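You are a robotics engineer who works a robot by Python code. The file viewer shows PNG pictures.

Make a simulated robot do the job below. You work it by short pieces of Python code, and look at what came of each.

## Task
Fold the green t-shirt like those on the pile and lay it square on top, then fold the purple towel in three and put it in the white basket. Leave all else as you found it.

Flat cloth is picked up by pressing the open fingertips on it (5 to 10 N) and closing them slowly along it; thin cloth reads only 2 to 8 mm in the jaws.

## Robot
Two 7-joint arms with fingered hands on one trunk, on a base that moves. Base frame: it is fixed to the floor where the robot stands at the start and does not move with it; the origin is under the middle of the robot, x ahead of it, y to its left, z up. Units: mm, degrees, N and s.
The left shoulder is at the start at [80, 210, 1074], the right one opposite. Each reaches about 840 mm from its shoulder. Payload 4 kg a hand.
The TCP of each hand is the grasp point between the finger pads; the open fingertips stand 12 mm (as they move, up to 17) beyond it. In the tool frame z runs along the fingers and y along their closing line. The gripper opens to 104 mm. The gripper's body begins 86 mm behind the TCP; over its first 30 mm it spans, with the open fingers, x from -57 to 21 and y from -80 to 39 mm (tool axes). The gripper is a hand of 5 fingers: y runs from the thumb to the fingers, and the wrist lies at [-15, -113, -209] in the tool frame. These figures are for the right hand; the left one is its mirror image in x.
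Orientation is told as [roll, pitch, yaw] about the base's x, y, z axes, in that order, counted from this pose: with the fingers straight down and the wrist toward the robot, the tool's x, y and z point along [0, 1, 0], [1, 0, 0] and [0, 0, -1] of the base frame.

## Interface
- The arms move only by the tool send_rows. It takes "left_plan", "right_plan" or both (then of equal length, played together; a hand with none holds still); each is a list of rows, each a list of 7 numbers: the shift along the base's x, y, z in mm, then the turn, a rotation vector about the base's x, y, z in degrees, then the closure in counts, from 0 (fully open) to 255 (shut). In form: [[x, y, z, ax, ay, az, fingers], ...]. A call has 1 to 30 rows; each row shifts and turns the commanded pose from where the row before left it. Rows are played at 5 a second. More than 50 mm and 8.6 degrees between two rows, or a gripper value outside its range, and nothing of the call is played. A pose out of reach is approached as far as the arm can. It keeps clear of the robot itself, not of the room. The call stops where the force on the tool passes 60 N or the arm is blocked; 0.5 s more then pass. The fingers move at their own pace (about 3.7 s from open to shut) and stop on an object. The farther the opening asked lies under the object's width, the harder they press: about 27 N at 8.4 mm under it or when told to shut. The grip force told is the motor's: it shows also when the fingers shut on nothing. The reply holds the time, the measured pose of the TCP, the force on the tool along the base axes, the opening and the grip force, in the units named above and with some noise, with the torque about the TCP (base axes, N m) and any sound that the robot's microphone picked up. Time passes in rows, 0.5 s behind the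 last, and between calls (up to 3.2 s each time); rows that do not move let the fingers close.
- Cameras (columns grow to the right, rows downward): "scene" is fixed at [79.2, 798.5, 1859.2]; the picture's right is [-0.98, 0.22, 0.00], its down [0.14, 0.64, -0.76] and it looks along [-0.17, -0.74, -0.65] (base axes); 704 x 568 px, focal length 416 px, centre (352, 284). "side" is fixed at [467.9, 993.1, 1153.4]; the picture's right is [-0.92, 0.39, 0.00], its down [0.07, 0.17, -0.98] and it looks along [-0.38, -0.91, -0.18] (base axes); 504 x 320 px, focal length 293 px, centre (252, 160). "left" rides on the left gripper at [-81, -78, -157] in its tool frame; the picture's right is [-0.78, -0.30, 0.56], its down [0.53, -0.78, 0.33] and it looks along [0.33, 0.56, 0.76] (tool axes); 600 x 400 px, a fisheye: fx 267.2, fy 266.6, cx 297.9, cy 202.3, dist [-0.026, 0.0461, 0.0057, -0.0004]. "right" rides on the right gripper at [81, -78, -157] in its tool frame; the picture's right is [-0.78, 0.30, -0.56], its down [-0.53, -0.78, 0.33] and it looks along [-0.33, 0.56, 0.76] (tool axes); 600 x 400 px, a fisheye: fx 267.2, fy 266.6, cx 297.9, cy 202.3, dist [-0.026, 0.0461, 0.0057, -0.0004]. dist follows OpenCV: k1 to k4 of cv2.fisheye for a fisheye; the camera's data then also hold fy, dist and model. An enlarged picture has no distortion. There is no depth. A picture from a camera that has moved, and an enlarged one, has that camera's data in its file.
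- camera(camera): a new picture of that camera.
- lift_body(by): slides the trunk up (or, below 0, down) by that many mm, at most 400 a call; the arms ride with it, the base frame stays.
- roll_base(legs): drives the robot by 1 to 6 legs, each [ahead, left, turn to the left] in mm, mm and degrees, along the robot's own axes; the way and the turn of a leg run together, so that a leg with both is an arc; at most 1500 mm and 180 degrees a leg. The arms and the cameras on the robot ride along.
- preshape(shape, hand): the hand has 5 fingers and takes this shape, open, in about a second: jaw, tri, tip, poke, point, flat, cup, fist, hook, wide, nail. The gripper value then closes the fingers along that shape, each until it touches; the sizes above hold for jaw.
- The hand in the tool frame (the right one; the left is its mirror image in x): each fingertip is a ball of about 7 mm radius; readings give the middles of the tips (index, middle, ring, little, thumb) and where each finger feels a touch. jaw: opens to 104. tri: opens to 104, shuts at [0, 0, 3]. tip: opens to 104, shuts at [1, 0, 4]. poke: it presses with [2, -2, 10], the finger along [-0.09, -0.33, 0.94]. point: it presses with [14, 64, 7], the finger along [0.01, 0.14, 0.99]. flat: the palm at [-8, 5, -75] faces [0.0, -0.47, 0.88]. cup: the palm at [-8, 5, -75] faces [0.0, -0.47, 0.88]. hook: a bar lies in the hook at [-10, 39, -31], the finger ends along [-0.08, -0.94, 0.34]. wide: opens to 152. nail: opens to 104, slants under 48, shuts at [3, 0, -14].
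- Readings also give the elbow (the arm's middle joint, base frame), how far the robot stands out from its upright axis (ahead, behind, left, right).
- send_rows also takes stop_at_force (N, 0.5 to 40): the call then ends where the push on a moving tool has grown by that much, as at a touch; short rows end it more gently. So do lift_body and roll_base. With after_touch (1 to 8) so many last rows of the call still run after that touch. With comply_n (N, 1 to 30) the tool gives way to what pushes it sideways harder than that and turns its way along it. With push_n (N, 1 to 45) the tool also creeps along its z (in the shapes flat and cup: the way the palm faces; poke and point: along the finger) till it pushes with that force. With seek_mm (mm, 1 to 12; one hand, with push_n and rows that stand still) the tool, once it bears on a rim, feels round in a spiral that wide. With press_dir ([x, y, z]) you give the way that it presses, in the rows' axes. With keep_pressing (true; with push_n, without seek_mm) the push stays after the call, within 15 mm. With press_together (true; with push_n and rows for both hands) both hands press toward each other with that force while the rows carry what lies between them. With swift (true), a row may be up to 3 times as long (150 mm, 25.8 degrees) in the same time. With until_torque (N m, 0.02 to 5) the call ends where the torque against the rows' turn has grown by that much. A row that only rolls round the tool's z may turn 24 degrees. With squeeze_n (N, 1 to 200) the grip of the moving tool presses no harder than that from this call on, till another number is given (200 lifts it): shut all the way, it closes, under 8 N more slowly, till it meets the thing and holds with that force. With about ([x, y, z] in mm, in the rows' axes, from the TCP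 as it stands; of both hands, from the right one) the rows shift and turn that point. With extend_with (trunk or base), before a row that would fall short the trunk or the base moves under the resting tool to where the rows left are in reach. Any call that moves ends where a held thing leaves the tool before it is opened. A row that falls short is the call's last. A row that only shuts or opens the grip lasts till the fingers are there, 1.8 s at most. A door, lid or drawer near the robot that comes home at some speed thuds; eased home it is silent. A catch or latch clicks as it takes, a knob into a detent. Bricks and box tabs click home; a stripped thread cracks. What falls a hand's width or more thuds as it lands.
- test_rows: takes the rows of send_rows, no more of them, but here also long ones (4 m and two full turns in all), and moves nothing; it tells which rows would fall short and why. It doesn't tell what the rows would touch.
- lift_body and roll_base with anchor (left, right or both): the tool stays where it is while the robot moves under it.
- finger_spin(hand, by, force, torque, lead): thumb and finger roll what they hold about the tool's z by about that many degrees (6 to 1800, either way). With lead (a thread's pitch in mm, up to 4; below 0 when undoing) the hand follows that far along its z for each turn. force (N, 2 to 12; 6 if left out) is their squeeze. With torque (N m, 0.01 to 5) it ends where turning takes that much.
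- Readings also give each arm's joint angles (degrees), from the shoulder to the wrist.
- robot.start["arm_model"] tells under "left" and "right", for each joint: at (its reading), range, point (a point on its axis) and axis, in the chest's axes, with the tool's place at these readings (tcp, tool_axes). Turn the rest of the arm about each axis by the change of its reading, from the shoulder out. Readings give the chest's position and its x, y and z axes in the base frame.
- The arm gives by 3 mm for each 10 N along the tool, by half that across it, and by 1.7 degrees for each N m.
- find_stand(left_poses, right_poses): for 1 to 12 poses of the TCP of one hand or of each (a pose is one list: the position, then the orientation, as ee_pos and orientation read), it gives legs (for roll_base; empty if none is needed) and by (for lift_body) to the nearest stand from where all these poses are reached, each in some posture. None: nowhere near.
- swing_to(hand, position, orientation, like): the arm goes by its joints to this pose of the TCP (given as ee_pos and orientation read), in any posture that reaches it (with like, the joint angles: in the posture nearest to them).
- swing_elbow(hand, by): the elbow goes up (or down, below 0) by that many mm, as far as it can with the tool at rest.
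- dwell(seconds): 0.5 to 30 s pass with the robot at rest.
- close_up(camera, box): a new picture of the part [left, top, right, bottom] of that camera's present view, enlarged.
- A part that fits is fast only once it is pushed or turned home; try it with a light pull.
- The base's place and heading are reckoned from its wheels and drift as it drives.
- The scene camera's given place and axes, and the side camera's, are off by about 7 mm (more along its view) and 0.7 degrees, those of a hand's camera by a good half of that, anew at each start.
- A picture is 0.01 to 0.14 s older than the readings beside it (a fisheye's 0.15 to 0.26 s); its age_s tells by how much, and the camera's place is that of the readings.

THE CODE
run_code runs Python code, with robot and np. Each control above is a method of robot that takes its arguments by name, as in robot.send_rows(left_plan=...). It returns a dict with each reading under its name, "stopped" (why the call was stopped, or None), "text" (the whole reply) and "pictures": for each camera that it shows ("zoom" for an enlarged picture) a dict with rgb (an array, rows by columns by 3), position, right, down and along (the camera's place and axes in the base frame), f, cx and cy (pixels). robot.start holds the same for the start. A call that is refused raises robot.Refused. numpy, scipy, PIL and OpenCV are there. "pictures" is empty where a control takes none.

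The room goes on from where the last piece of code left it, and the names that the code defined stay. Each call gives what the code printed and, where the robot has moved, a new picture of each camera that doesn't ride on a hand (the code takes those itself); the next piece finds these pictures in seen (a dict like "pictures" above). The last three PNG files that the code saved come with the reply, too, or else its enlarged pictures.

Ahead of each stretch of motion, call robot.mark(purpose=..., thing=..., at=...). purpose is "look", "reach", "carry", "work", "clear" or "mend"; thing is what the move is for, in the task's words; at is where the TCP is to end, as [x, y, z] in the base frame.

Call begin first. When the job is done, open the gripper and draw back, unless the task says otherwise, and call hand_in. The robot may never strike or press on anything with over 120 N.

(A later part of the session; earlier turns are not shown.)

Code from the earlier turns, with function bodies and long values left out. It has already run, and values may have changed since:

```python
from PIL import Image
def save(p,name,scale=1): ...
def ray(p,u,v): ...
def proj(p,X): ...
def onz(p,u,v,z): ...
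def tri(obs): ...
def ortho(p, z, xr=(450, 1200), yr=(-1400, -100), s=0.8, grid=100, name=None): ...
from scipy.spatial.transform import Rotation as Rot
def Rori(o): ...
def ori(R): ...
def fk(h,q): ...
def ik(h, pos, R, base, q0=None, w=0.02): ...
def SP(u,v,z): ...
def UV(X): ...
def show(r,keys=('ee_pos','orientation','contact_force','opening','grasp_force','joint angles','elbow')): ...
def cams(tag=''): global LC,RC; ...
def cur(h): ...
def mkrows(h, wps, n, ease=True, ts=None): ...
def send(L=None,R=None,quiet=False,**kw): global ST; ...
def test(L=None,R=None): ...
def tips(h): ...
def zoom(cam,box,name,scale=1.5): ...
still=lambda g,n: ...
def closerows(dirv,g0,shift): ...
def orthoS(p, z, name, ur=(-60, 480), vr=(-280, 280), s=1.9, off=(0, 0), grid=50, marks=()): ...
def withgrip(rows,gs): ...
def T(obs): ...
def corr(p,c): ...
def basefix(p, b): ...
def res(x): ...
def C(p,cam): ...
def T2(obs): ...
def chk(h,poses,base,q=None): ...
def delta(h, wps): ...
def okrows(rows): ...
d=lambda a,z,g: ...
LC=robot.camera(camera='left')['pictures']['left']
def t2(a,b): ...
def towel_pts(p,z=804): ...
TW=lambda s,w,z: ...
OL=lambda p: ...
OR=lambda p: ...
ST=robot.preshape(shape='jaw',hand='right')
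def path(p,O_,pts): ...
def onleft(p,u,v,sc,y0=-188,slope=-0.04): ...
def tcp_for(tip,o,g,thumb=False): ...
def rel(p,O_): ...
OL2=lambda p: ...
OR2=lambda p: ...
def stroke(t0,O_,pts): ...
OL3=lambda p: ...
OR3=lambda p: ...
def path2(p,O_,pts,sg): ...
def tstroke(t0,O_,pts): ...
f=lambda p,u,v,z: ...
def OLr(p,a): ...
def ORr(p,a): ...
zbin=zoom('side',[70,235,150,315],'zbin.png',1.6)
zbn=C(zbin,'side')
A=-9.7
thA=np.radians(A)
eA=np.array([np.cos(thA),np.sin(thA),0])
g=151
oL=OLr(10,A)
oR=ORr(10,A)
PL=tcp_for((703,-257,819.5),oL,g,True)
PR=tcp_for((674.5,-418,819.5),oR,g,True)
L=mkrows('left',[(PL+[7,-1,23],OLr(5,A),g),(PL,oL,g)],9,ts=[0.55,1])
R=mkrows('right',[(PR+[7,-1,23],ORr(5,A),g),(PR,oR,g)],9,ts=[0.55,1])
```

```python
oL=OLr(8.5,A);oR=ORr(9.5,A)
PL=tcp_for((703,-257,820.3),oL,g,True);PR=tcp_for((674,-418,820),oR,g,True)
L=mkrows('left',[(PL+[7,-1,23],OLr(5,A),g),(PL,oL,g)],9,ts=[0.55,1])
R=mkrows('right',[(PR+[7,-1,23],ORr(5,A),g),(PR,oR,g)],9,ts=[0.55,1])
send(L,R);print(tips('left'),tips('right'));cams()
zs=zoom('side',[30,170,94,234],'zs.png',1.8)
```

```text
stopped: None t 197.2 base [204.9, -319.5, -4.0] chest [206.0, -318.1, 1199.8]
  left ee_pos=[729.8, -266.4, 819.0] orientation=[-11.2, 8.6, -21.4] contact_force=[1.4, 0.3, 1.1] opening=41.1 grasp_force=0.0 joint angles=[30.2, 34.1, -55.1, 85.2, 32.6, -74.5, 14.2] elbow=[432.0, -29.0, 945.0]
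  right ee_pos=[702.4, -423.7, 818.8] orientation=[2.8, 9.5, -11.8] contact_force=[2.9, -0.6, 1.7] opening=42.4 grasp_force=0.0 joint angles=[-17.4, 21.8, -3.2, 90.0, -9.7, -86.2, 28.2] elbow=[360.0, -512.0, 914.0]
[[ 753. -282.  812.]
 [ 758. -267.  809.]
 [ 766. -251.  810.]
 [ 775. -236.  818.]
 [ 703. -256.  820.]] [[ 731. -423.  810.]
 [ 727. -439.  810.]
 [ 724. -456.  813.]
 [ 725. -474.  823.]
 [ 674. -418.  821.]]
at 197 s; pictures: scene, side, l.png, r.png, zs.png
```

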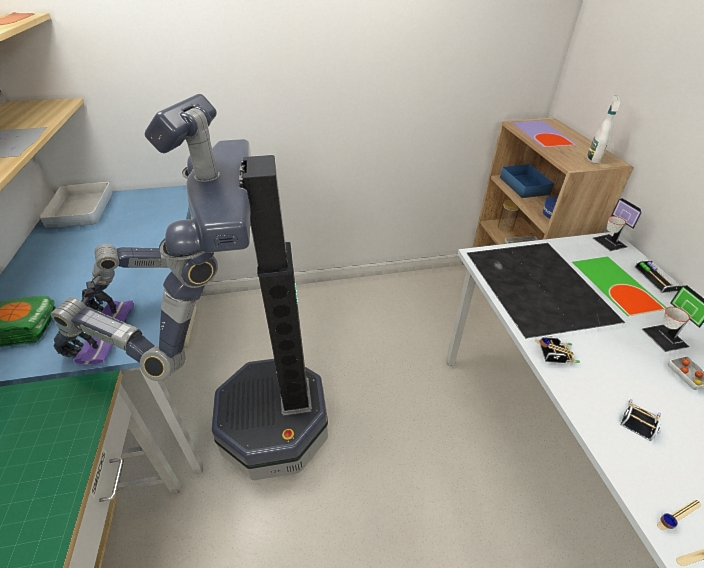

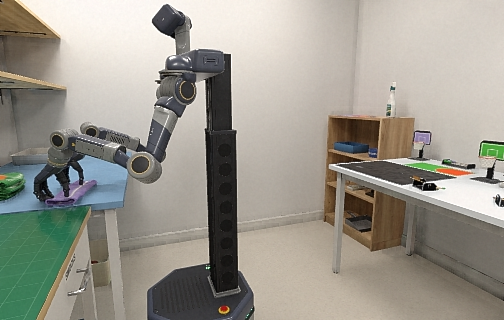

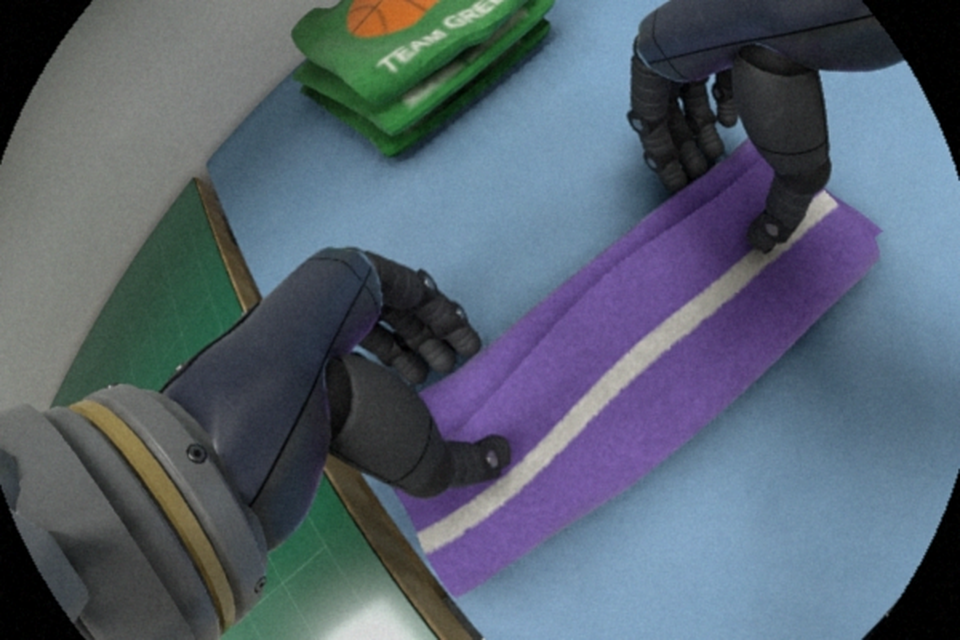

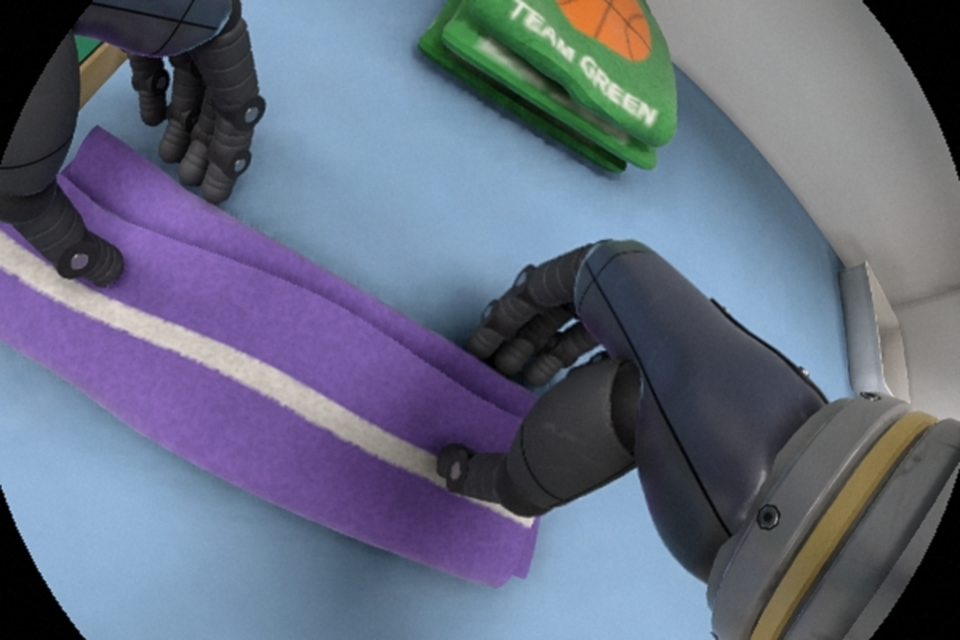

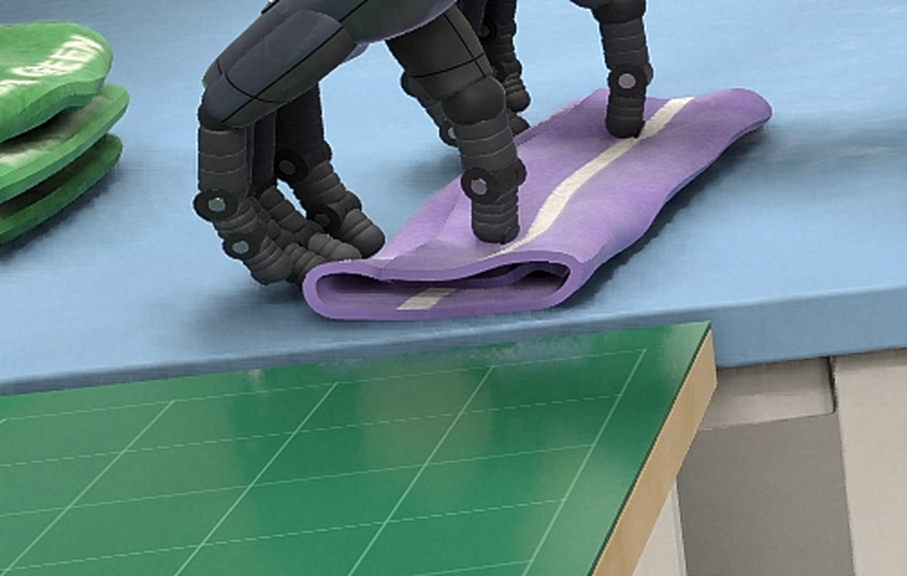

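```python
robot.mark(purpose='reach',thing='purple towel',at=[702,-343,816])
send(still(g,4),still(g,4),push_n=5)
print(tips('left'),tips('right'))
def scoop(h,O_,p0,p1):
    rows=closerows(-eA,g,15)
    n=len(rows)-3
    rv=np.degrees(Rot.from_matrix(Rori(O_(p1,A))@Rori(O_(p0,A)).T).as_rotvec())/n
    for r_ in rows[:n]: r_[3:6]=[float(x) for x in rv]
    return rows
L=scoop('left',OLr,8.5,19);R=scoop('right',ORr,9.5,19)
send(L,R,push_n=5)
print(tips('left'),tips('right'));cams()
zs=zoom('side',[30,170,94,234],'zs.png',1.8)
```

```text
stopped: None t 198.5 base [204.9, -319.5, -4.0] chest [205.5, -318.0, 1199.9]
  left ee_pos=[729.6, -267.0, 817.8] orientation=[-11.1, 8.4, -21.4] contact_force=[2.0, 0.5, 3.4] opening=42.6 grasp_force=0.0 joint angles=[30.1, 33.9, -55.2, 85.2, 32.2, -74.2, 14.2] elbow=[431.0, -29.0, 944.0]
  right ee_pos=[702.4, -423.7, 817.0] orientation=[2.7, 9.4, -11.8] contact_force=[3.6, -0.6, 4.1] opening=42.1 grasp_force=0.1 joint angles=[-17.4, 21.6, -3.2, 89.8, -9.8, -85.8, 28.3] elbow=[359.0, -512.0, 914.0]
[[ 753. -283.  811.]
 [ 758. -267.  808.]
 [ 765. -252.  809.]
 [ 775. -237.  817.]
 [ 702. -257.  819.]] [[ 731. -423.  809.]
 [ 727. -439.  808.]
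 [ 724. -456.  811.]
 [ 725. -474.  822.]
 [ 673. -417.  817.]]
stopped: None t 201.2 base [204.9, -319.5, -4.0] chest [205.3, -318.2, 1199.9]
  left ee_pos=[713.8, -265.9, 816.5] orientation=[-11.2, 18.9, -21.6] contact_force=[2.3, -2.3, 5.1] opening=9.2 grasp_force=26.7 joint angles=[25.4, 39.1, -53.9, 80.0, 36.6, -83.4, 17.2] elbow=[458.0, -33.0, 960.0]
  right ee_pos=[688.0, -420.7, 818.3] orientation=[3.2, 18.4, -11.6] contact_force=[5.7, 1.4, 3.6] opening=10.9 grasp_force=27.8 joint angles=[-16.9, 25.7, -1.6, 86.4, -5.2, -94.1, 26.7] elbow=[378.0, -508.0, 921.0]
[[ 723. -273.  809.]
 [ 727. -259.  807.]
 [ 728. -243.  809.]
 [ 738. -228.  817.]
 [ 708. -264.  818.]] [[ 701. -418.  811.]
 [ 697. -434.  809.]
 [ 690. -449.  814.]
 [ 691. -466.  824.]
 [ 684. -420.  819.]]
at 201 s; pictures: scene, side, l.png, r.png, zs.png
```

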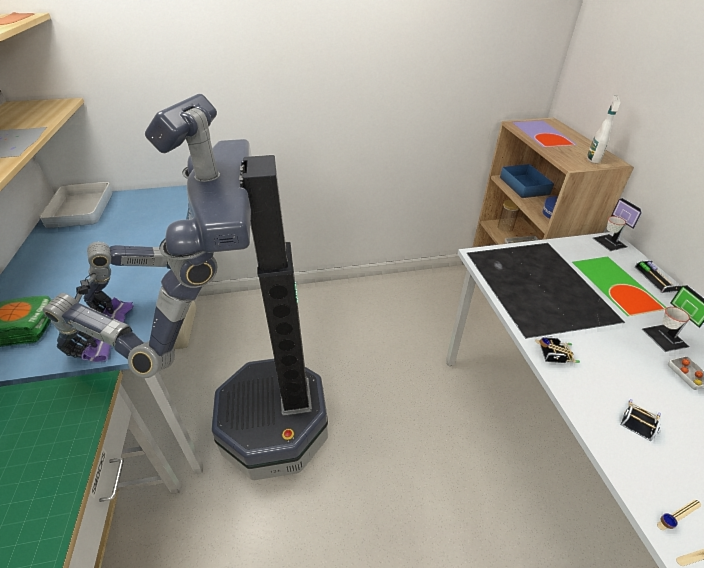

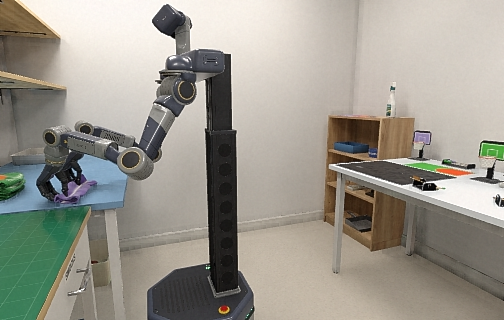

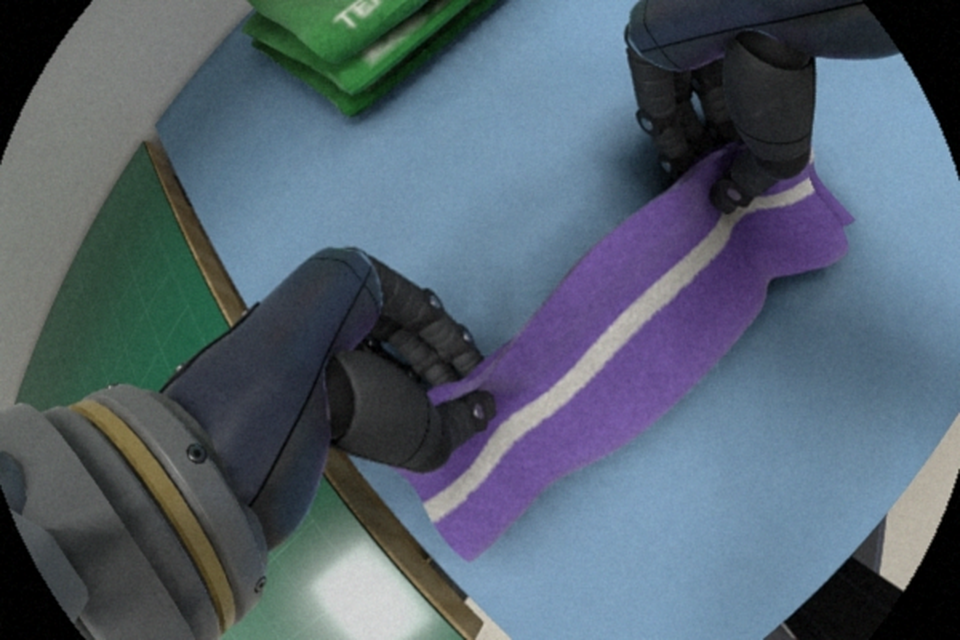

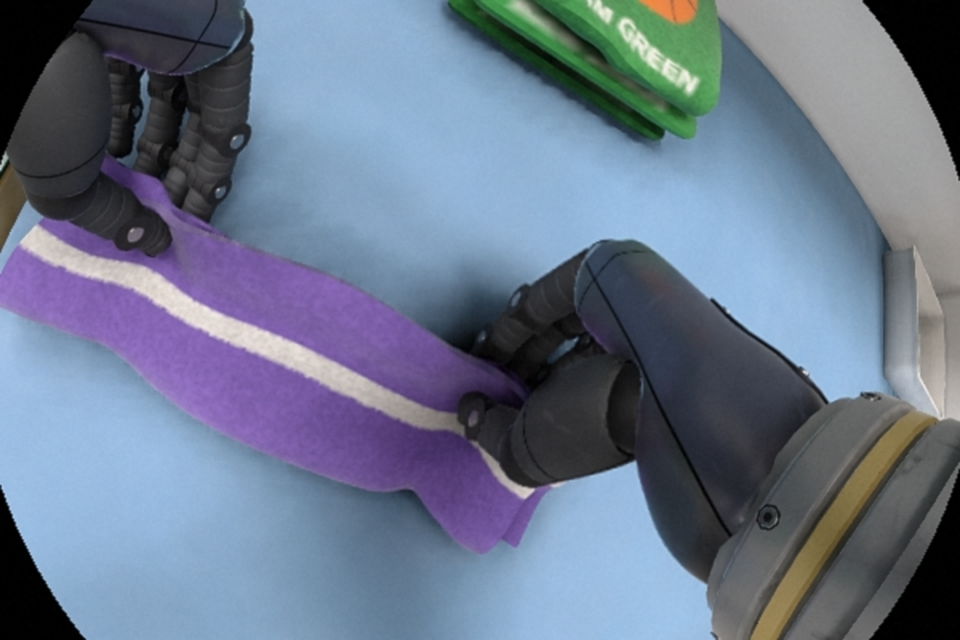

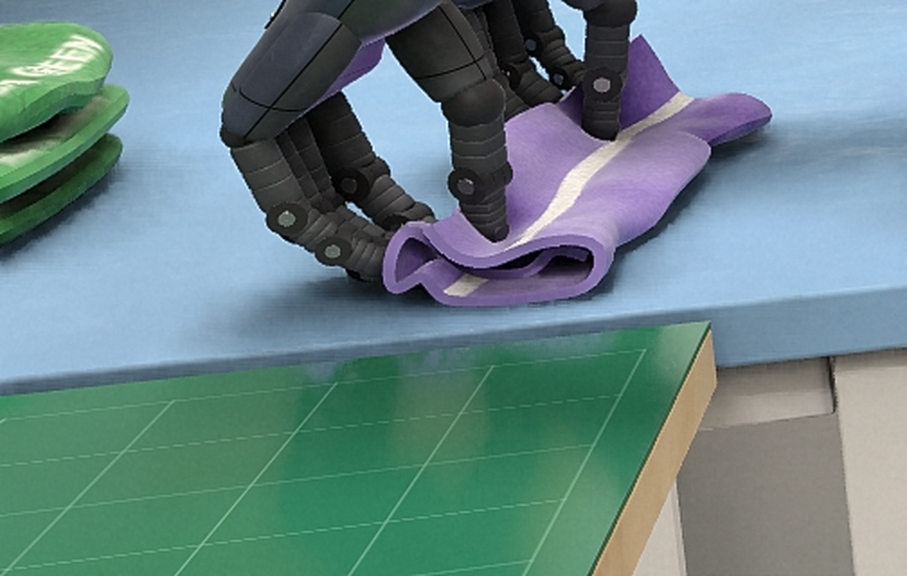

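```python
pl,ol=cur('left');pr,or_=cur('right')
mid=(pl+pr)/2;hl=pl-mid;hr=pr-mid
print(mid,np.linalg.norm(pl-pr))
def both(m,a,p,extra=0):
    Rz=Rot.from_euler('z',a-A,degrees=True).as_matrix()
    u=hl/np.linalg.norm(hl)
    return (np.array(m,float)+Rz@(hl+u*extra)*[1,1,0],OLr(p,a),255),(np.array(m,float)+Rz@(hr-u*extra)*[1,1,0],ORr(p,a),255)
robot.mark(purpose='carry',thing='purple towel',at=[745,-470,930])
W=[both(mid+[-4,-2,35],A+1,18),both([712,-385,905],-5,14,1),both([745,-470,930],0.5,12,1)]
L=mkrows('left',[w[0] for w in W],15,ts=[0.33,0.68,1]);R=mkrows('right',[w[1] for w in W],15,ts=[0.33,0.68,1])
print(okrows(L),okrows(R));t=test(L,R)
if 'every row' in t['text']:
    send(L,R);print(tips('left'),tips('right'));cams()
    zs=zoom('side',[20,130,104,214],'zs.png',1.8)
```

```text
[ 700.9 -343.3  817.4] 156.94559566932742
(np.float64(19.4), np.float64(1.5)) (np.float64(20.7), np.float64(1.5))
TEST every row is in reach
left fingertips at the last pose, as now bent (base frame): [[756.0, -396.0, 921.0], [756.0, -381.0, 919.0], [754.0, -365.0, 920.0], [761.0, -347.0, 930.0], [738.0, -389.0, 928.0]]
right fingertips at the last pose, as now bent (base frame): [[758.0, -545.0, 922.0], [758.0, -562.0, 921.0], [753.0, -578.0, 925.0], [756.0, -594.0, 936.0], [741.0, -550.0, 929.0]]
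stopped: None t 204.9 base [204.9, -319.5, -4.0] chest [206.6, -318.7, 1199.9]
  left ee_pos=[743.6, -389.7, 928.1] orientation=[-10.5, 12.1, -11.4] contact_force=[0.2, -0.1, 1.4] opening=5.7 grasp_force=12.1 joint angles=[3.3, 54.9, -48.3, 77.4, 31.8, -89.1, 44.4] elbow=[534.0, -101.0, 1017.0]
  right ee_pos=[745.5, -550.4, 928.4] orientation=[2.9, 12.3, -1.7] contact_force=[1.4, 0.3, -0.6] opening=7.6 grasp_force=27.3 joint angles=[0.0, 40.9, 2.8, 86.4, 2.5, -102.6, -2.3] elbow=[450.0, -544.0, 960.0]
[[ 755. -399.  922.]
 [ 755. -382.  919.]
 [ 753. -364.  921.]
 [ 760. -347.  930.]
 [ 736. -390.  928.]] [[ 758. -541.  922.]
 [ 755. -562.  922.]
 [ 750. -579.  925.]
 [ 754. -593.  936.]
 [ 741. -546.  929.]]
at 205 s; pictures: scene, side, l.png, r.png, zs.png
```

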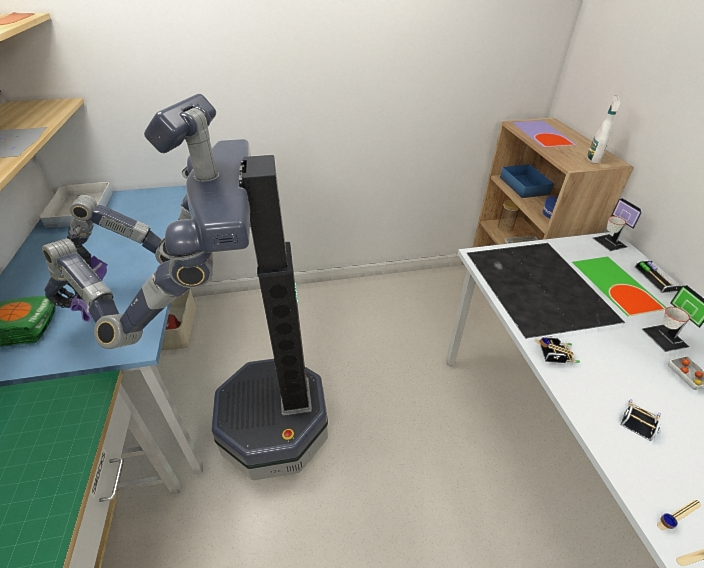

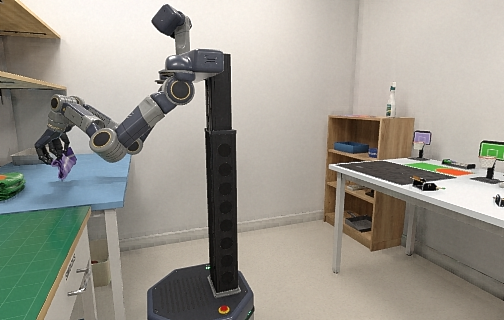

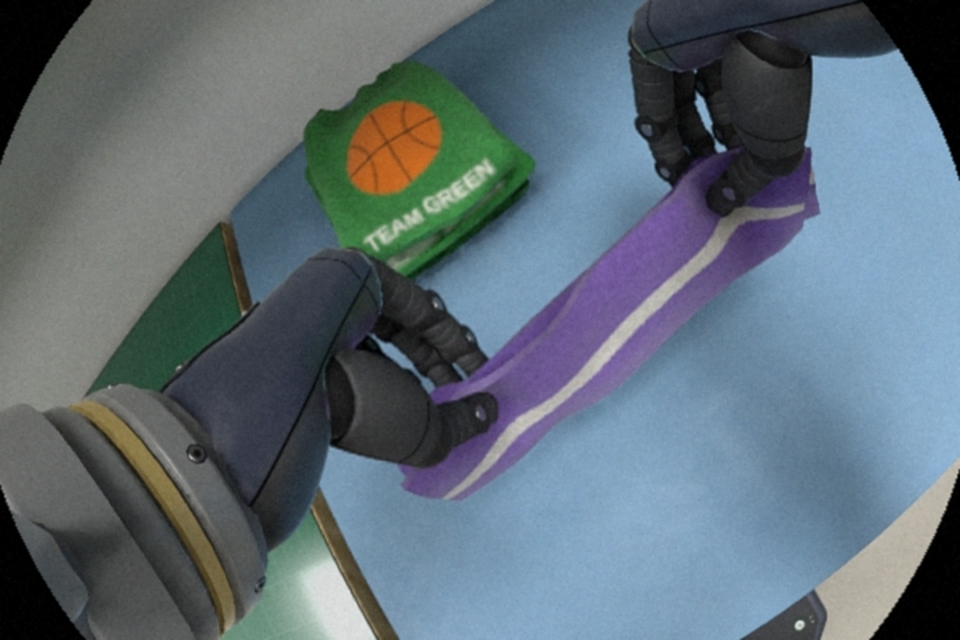

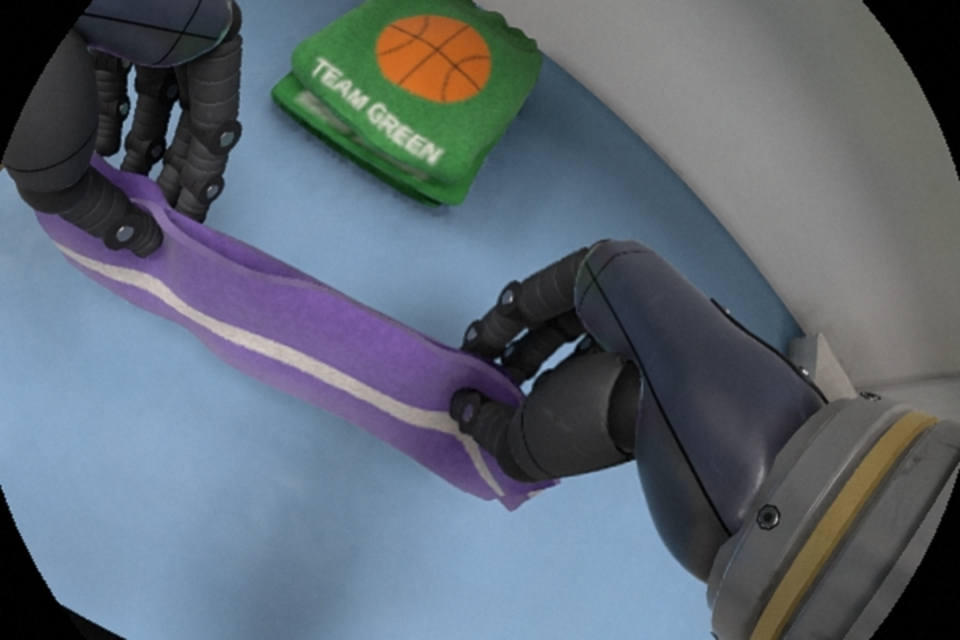

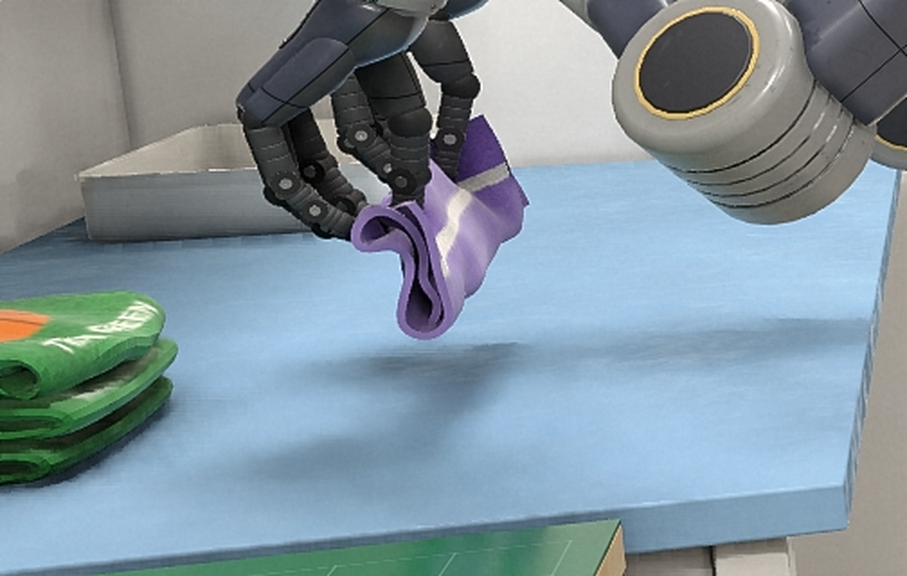

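```python
zc=C(zs,'side');print('lowest',onleft(zc,422,338,1.8,-325,0))
print(ST['stands out'])
robot.mark(purpose='carry',thing='purple towel',at=[845,-1225,930])
ST=robot.roll_base(legs=[[175,-708,-3]]);show(ST);print(ST['stands out'])
cams()
```

```text
lowest [ 727. -325.  866.]
[620.0, 270.0, 310.0, 280.0]
stopped: None t 209.4 base [315.5, -1031.6, -6.6] chest [316.6, -1030.7, 1199.9]
  left ee_pos=[849.3, -1128.9, 927.8] orientation=[-10.5, 12.2, -14.3] contact_force=[-1.1, -0.9, -0.3] opening=5.7 grasp_force=12.1 joint angles=[3.3, 54.9, -48.3, 77.4, 31.7, -89.1, 44.3] elbow=[655.0, -829.0, 1016.0]
  right ee_pos=[842.9, -1289.4, 928.1] orientation=[2.9, 12.3, -4.7] contact_force=[2.0, -0.7, 0.9] opening=7.6 grasp_force=27.3 joint angles=[0.0, 40.9, 2.7, 86.4, 2.4, -102.6, -2.2] elbow=[548.0, -1268.0, 960.0]
[620.0, 270.0, 310.0, 280.0]
at 209 s; pictures: scene, side, l.png, r.png
```

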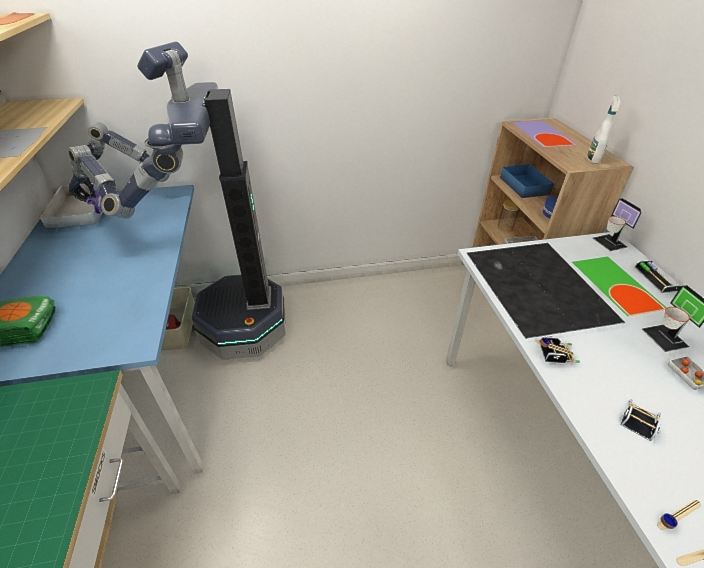

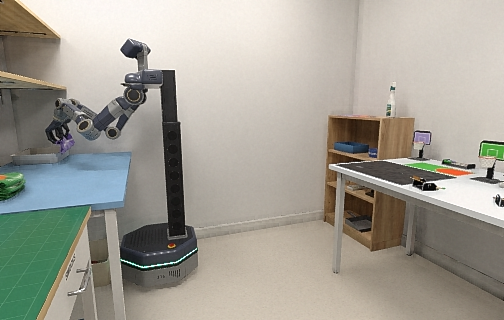

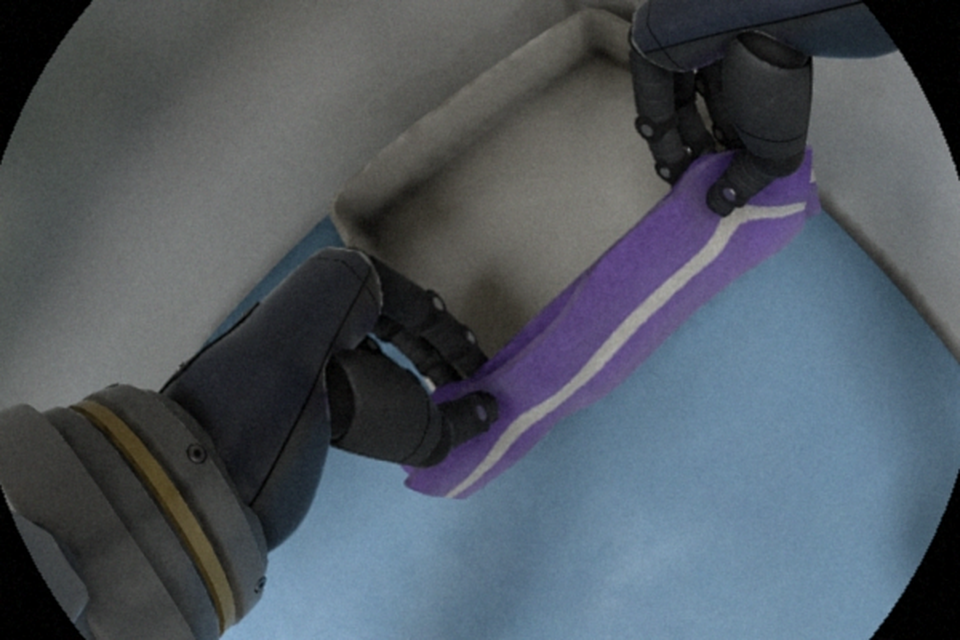

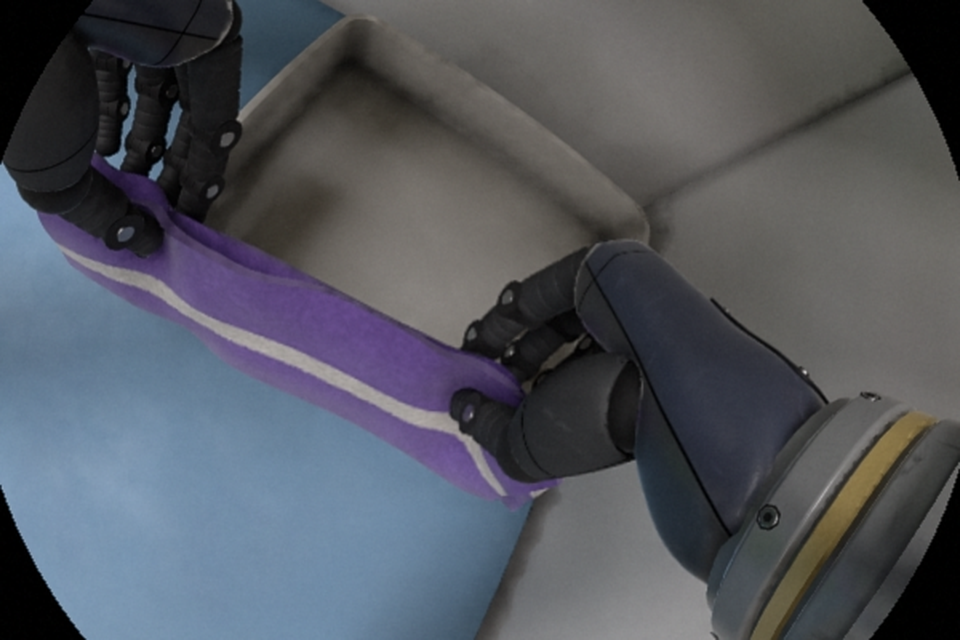

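```python
LCc=C(LC,'left');RCc=C(RC,'right')
def br(im,name):
    a=np.array(im).astype(float);a=255*(a/255)**0.65;Image.fromarray(a.astype(np.uint8)).save(name)
br(ortho(LCc,864,(750,1170),(-1470,-1020),2,50),'o1.png')
br(ortho(RCc,864,(750,1170),(-1470,-1020),2,50),'o2.png')
zs=zoom('side',[10,110,90,180],'zs.png',2)
print('floor FL',T2([(LCc,358/1.6,222/1.6),(RCc,352/1.6,58/1.6)]))
print('wall',[onz(LCc,u/1.6,v/1.6,801).round() for u,v in [(825,207),(950,355)]],[onz(RCc,u/1.6,v/1.6,801).round() for u,v in [(530,510),(478,635)]])
print('towel R',T2([(LCc,818/1.6,213/1.6),(RCc,514/1.6,511/1.6)]),T2([(LCc,812/1.6,180/1.6),(RCc,545/1.6,492/1.6)]))
print('towel L',T2([(LCc,450/1.6,497/1.6),(RCc,57/1.6,244/1.6)]))
```

```text
floor FL ([1121.4, -1107.0, 786.5], [2.2, 2.2])
wall [array([  803., -1427.,   801.]), array([  644., -1412.,   801.])] [array([  801., -1425.,   801.]), array([  682., -1420.,   801.])]
towel R ([800.7, -1362.0, 872.5], [1.3, 1.3]) ([818.3, -1380.7, 872.0], [1.1, 1.1])
towel L ([822.2, -1083.3, 915.9], [1.2, 1.2])
at 209 s; pictures: o1.png, o2.png, zs.png
```

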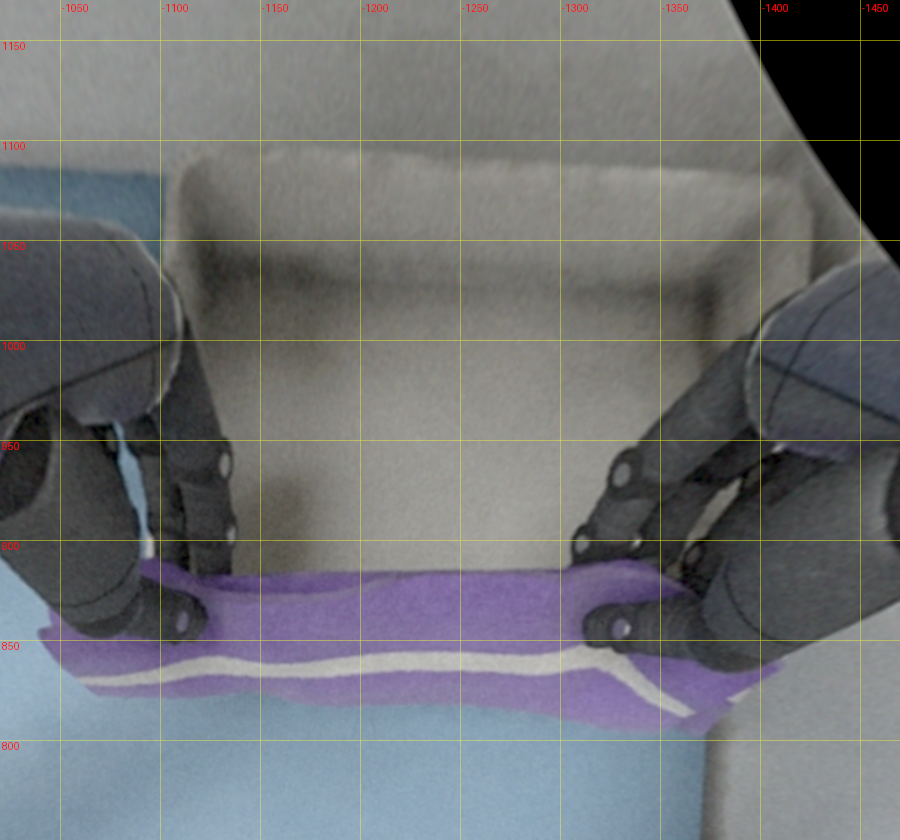

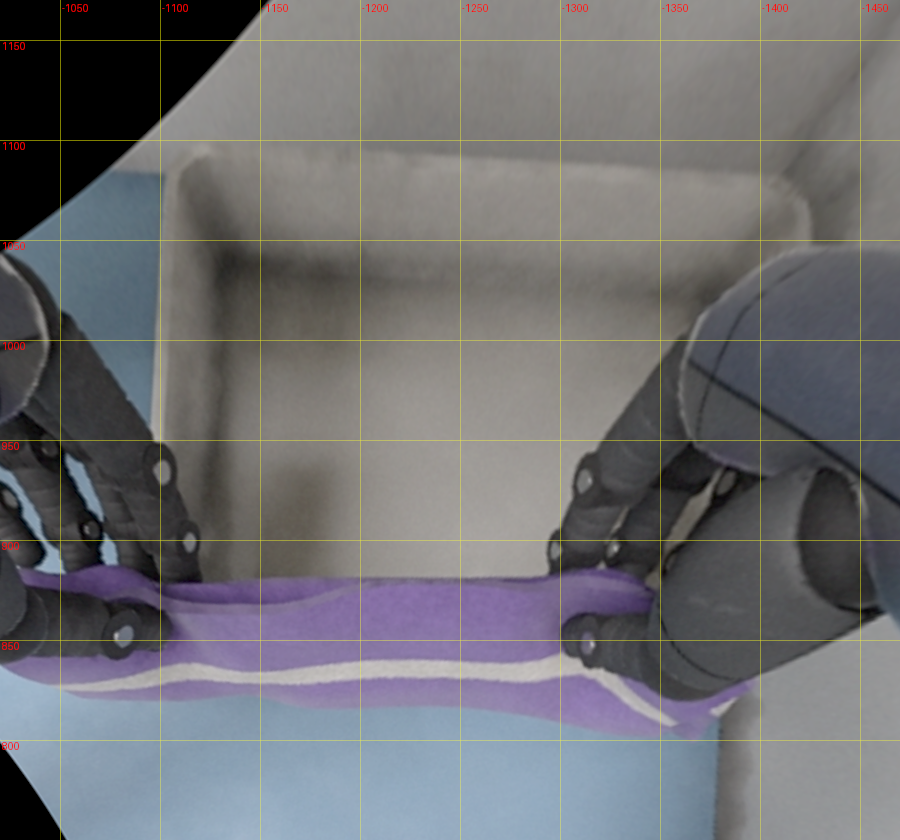

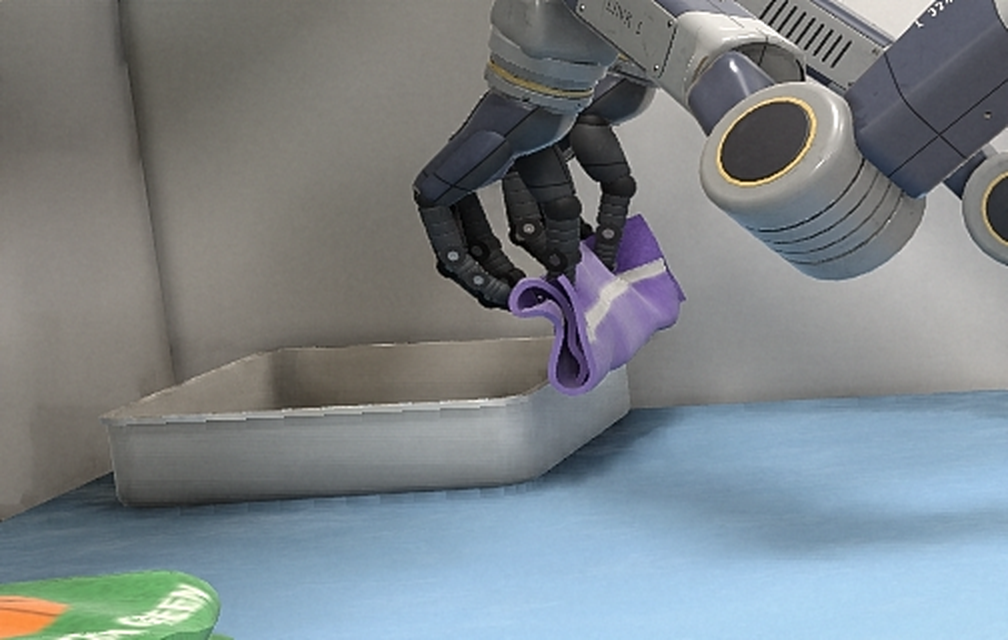

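```python
pl,ol=cur('left');pr,or_=cur('right');mid=(pl+pr)/2;hl=(pl-mid)*[1,1,0];hr=(pr-mid)*[1,1,0]
print(mid,hl)
def bo(m,p,k=1):
    Rz=Rot.from_euler('z',-0.7*k,degrees=True).as_matrix()
    return (np.array(m,float)+Rz@hl,[-10.5-1.5*k,p,-14.3-0.7*k],255),(np.array(m,float)+Rz@hr,[2.9-1.9*k,p,-4.7-1.8*k],255)
W=[bo([858,-1222,944],10,0.3),bo([905,-1246,942],9,0.8),bo([926,-1251,905],9),bo([934,-1252,866],9),bo([955,-1253,838],9),bo([966,-1253,825],9)]
ts=[0.16,0.38,0.55,0.70,0.87,1]
L=mkrows('left',[w[0] for w in W],20,ts=ts);R=mkrows('right',[w[1] for w in W],20,ts=ts)
print(okrows(L),okrows(R));t=test(L,R)
b=(315.5,-1031.6,-6.6,1200)
chk('left',[(w[0][0],np.round(w[0][1],1)) for w in W],b);chk('right',[(w[1][0],np.round(w[1][1],1)) for w in W],b)
```

```text
[  846.1  -1209.15   927.95] [ 3.2  80.25 -0.  ]
(np.float64(18.2), np.float64(0.6)) (np.float64(18.1), np.float64(0.6))
TEST every row is in reach
left fingertips at the last pose, as now bent (base frame): [[981.0, -1182.0, 819.0], [983.0, -1166.0, 816.0], [981.0, -1147.0, 817.0], [988.0, -1131.0, 827.0], [962.0, -1173.0, 824.0]]
right fingertips at the last pose, as now bent (base frame): [[975.0, -1324.0, 820.0], [971.0, -1346.0, 819.0], [964.0, -1361.0, 824.0], [967.0, -1376.0, 835.0], [958.0, -1328.0, 826.0]]
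   left [  861. -1142.   944.] [-11.   10.  -14.5] err 0.0 [  1.  58. -48.  74.  32. -87.  44.] elbow [ 664. -839. 1028.] wrist [  801. -1070.  1163.]
   left [  909. -1166.   942.] [-11.7   9.  -14.9] err 0.0 [ -4.  63. -46.  59.  34. -79.  40.] elbow [ 677. -864. 1054.] wrist [  846. -1090.  1159.]
   left [  930. -1171.   905.] [-12.   9. -15.] err 0.0 [ -6.  63. -46.  50.  34. -71.  37.] elbow [ 675. -874. 1052.] wrist [  867. -1094.  1122.]
   left [  938. -1172.   866.] [-12.   9. -15.] err 0.0 [ -8.  61. -46.  44.  34. -65.  35.] elbow [ 670. -879. 1044.] wrist [  875. -1095.  1083.]
   left [  959. -1173.   838.] [-12.   9. -15.] err 0.0 [-11.  63. -45.  31.  36. -57.  30.] elbow [ 671. -897. 1054.] wrist [  896. -1096.  1055.]
   left [  970. -1173.   825.] [-12.   9. -15.] err 0.0 [-14.  65. -43.  23.  38. -53.  26.] elbow [ 672. -910. 1062.] wrist [  907. -1096.  1042.]
   right [  855. -1302.   944.] [ 2.3 10.  -5.2] err 0.0 [   1.   43.    3.   85.    2. -101.   -3.] elbow [  558. -1273.   968.] wrist [  777. -1319.  1169.]
   right [  901. -1326.   942.] [ 1.4  9.  -6.1] err 0.0 [  3.  50.   3.  72.   2. -94.  -5.] elbow [  582. -1283.   991.] wrist [  820. -1338.  1166.]
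   right [  922. -1331.   905.] [ 1.   9.  -6.5] err 0.0 [  3.  49.   3.  64.   1. -86.  -5.] elbow [  581. -1283.   990.] wrist [  841. -1341.  1129.]
   right [  930. -1332.   866.] [ 1.   9.  -6.5] err 0.0 [  3.  48.   3.  59.   1. -79.  -5.] elbow [  574. -1282.   984.] wrist [  849. -1342.  1090.]
   right [  951. -1333.   838.] [ 1.   9.  -6.5] err 0.0 [  3.  50.   3.  49.   1. -72.  -5.] elbow [  583. -1283.   993.] wrist [  870. -1343.  1062.]
   right [  962. -1333.   825.] [ 1.   9.  -6.5] err 0.0 [  3.  52.   3.  44.   1. -68.  -5.] elbow [  590. -1284.  1000.] wrist [  881. -1343.  1049.]
at 209 s; pictures: scene, side
```

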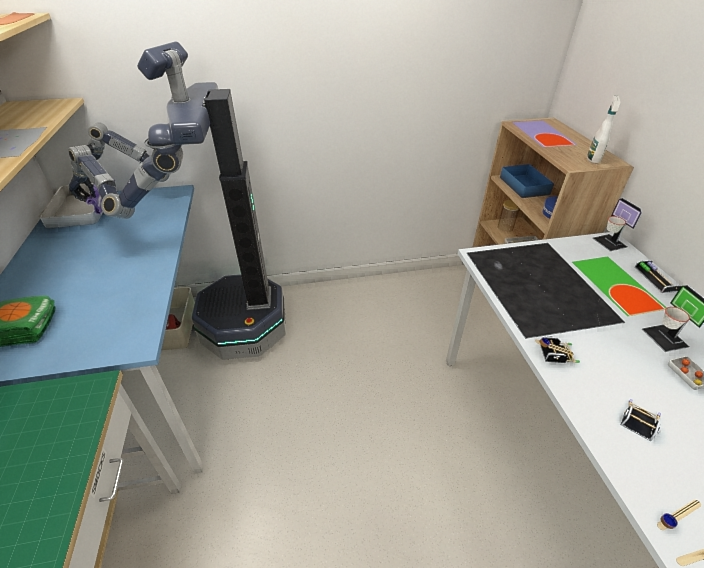

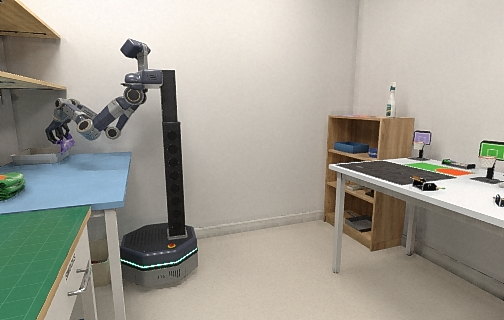

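```python
robot.mark(purpose='carry',thing='purple towel',at=[966,-1253,825])
L=mkrows('left',[w[0] for w in W[:3]],11,ts=[0.3,0.68,1]);R=mkrows('right',[w[1] for w in W[:3]],11,ts=[0.3,0.68,1])
send(L,R);cams()
LCc=C(LC,'left');RCc=C(RC,'right')
br(ortho(LCc,864,(750,1170),(-1470,-1020),2,50),'o1.png')
zs=zoom('side',[0,110,80,180],'zs.png',2)
```

```text
stopped: None t 212.0 base [315.5, -1031.7, -6.6] chest [317.0, -1030.7, 1199.9]
  left ee_pos=[930.3, -1170.9, 905.2] orientation=[-12.1, 9.1, -15.0] contact_force=[-0.3, 0.1, 0.7] opening=4.6 grasp_force=12.6 joint angles=[-6.0, 62.4, -44.3, 51.1, 32.9, -72.2, 36.6] elbow=[673.0, -874.0, 1048.0]
  right ee_pos=[922.4, -1331.1, 905.5] orientation=[0.9, 8.8, -6.6] contact_force=[1.5, -1.2, 0.7] opening=7.6 grasp_force=26.5 joint angles=[2.9, 49.1, 2.7, 65.6, 1.2, -86.4, -4.7] elbow=[579.0, -1282.0, 988.0]
at 212 s; pictures: scene, side, r.png, o1.png, zs.png
```

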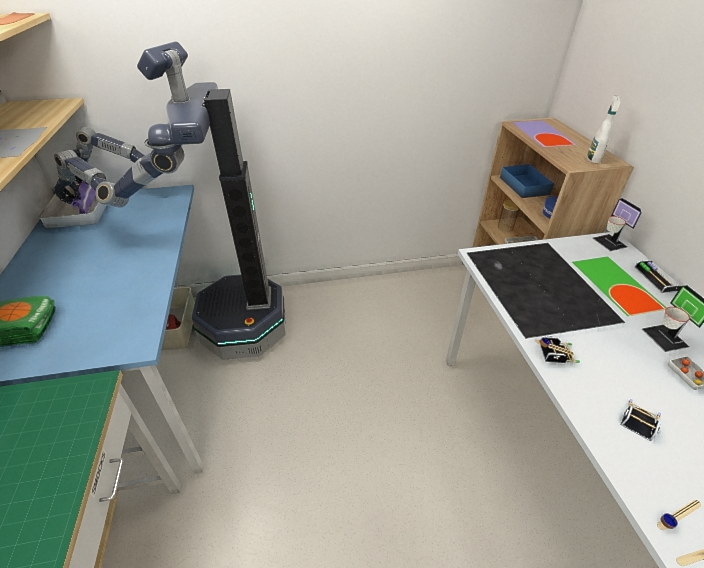

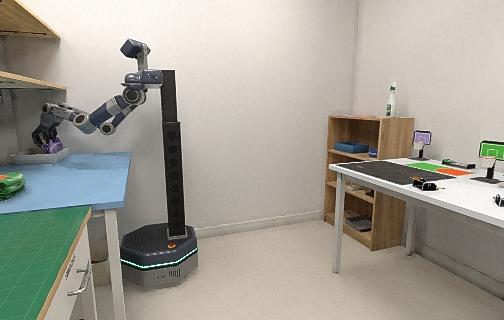

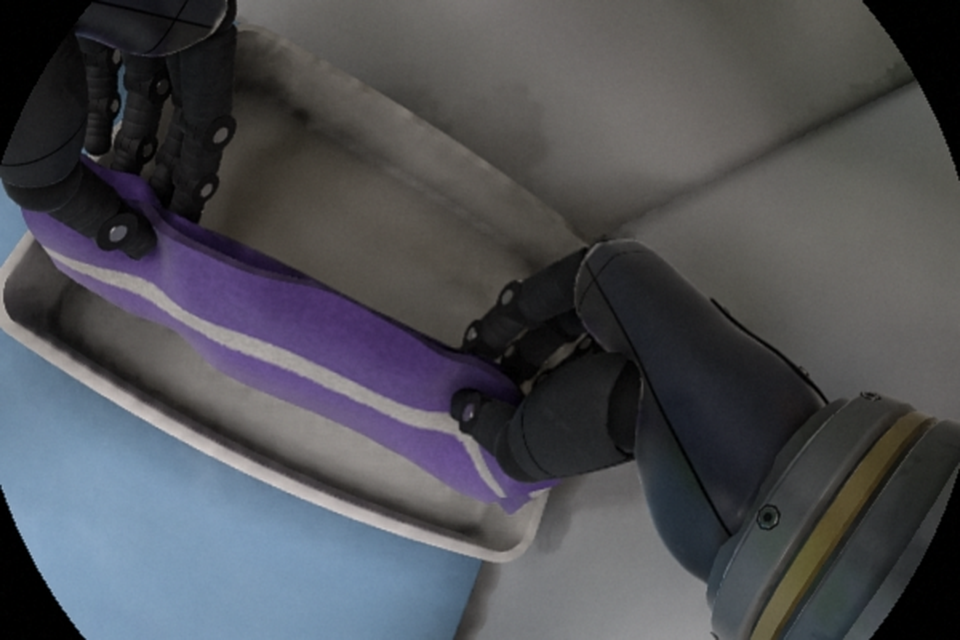

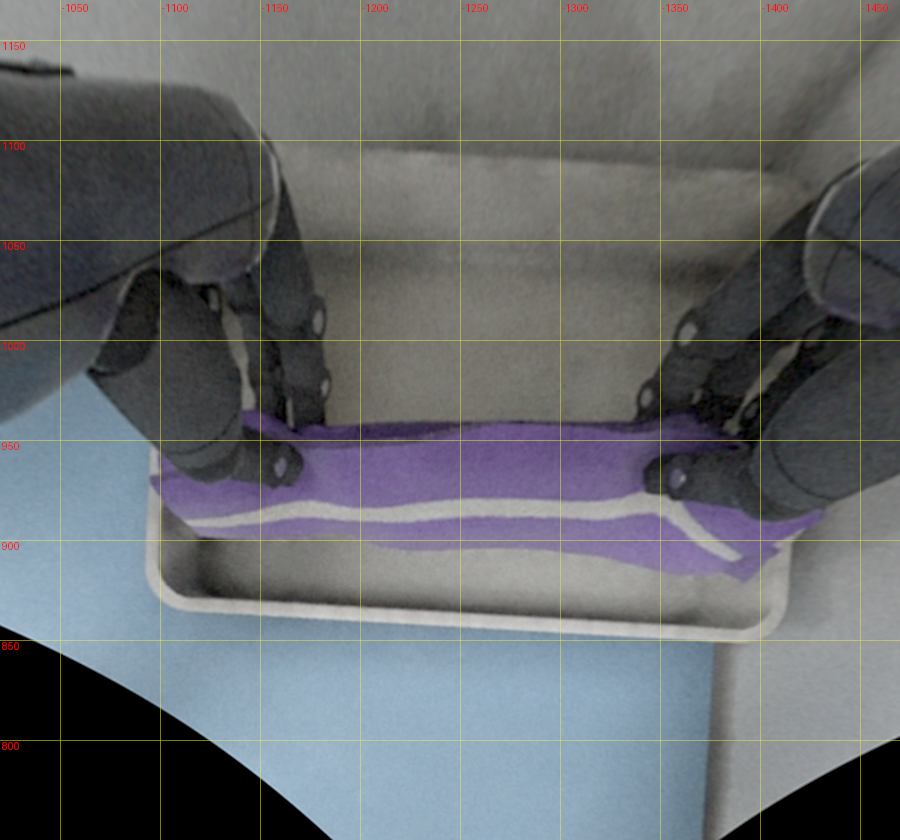

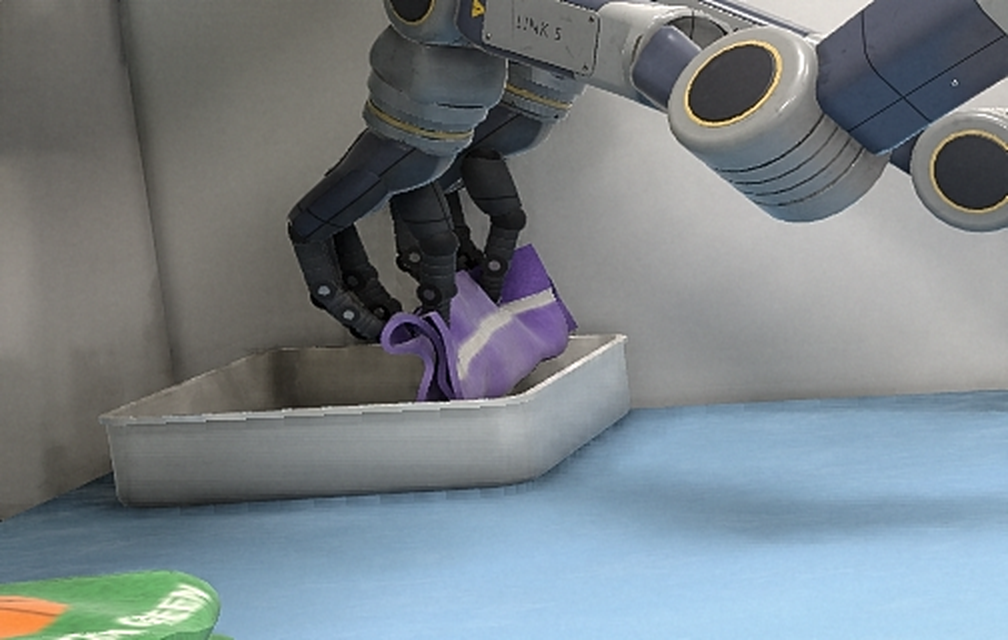

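```python
W2=[bo([935,-1248,866],9),bo([955,-1251,838],9),bo([966,-1252,825],9)]
L=mkrows('left',[w[0] for w in W2],11,ts=[0.42,0.78,1]);R=mkrows('right',[w[1] for w in W2],11,ts=[0.42,0.78,1])
send(L,R);print(tips('left'),tips('right'));cams()
zs=zoom('scene',[30,150,130,240],'zs.png',1.4)
```

```text
stopped: None t 215.4 base [315.5, -1031.7, -6.6] chest [316.7, -1030.8, 1199.6]
  left ee_pos=[969.9, -1171.2, 824.3] orientation=[-12.0, 8.8, -15.0] contact_force=[-0.9, 0.3, 0.0] opening=4.6 grasp_force=12.0 joint angles=[-12.2, 64.2, -43.5, 26.6, 36.9, -54.2, 27.3] elbow=[671.0, -903.0, 1056.0]
  right ee_pos=[961.2, -1331.7, 825.2] orientation=[1.0, 9.1, -6.6] contact_force=[1.8, -1.2, 2.0] opening=7.6 grasp_force=27.2 joint angles=[2.6, 51.5, 2.5, 45.2, 1.1, -68.7, -4.6] elbow=[587.0, -1283.0, 997.0]
[[  981. -1181.   819.]
 [  982. -1165.   816.]
 [  981. -1146.   817.]
 [  989. -1130.   826.]
 [  962. -1172.   824.]] [[  975. -1323.   819.]
 [  971. -1344.   819.]
 [  964. -1360.   823.]
 [  966. -1374.   835.]
 [  957. -1327.   825.]]
at 215 s; pictures: scene, side, l.png, r.png, zs.png
```

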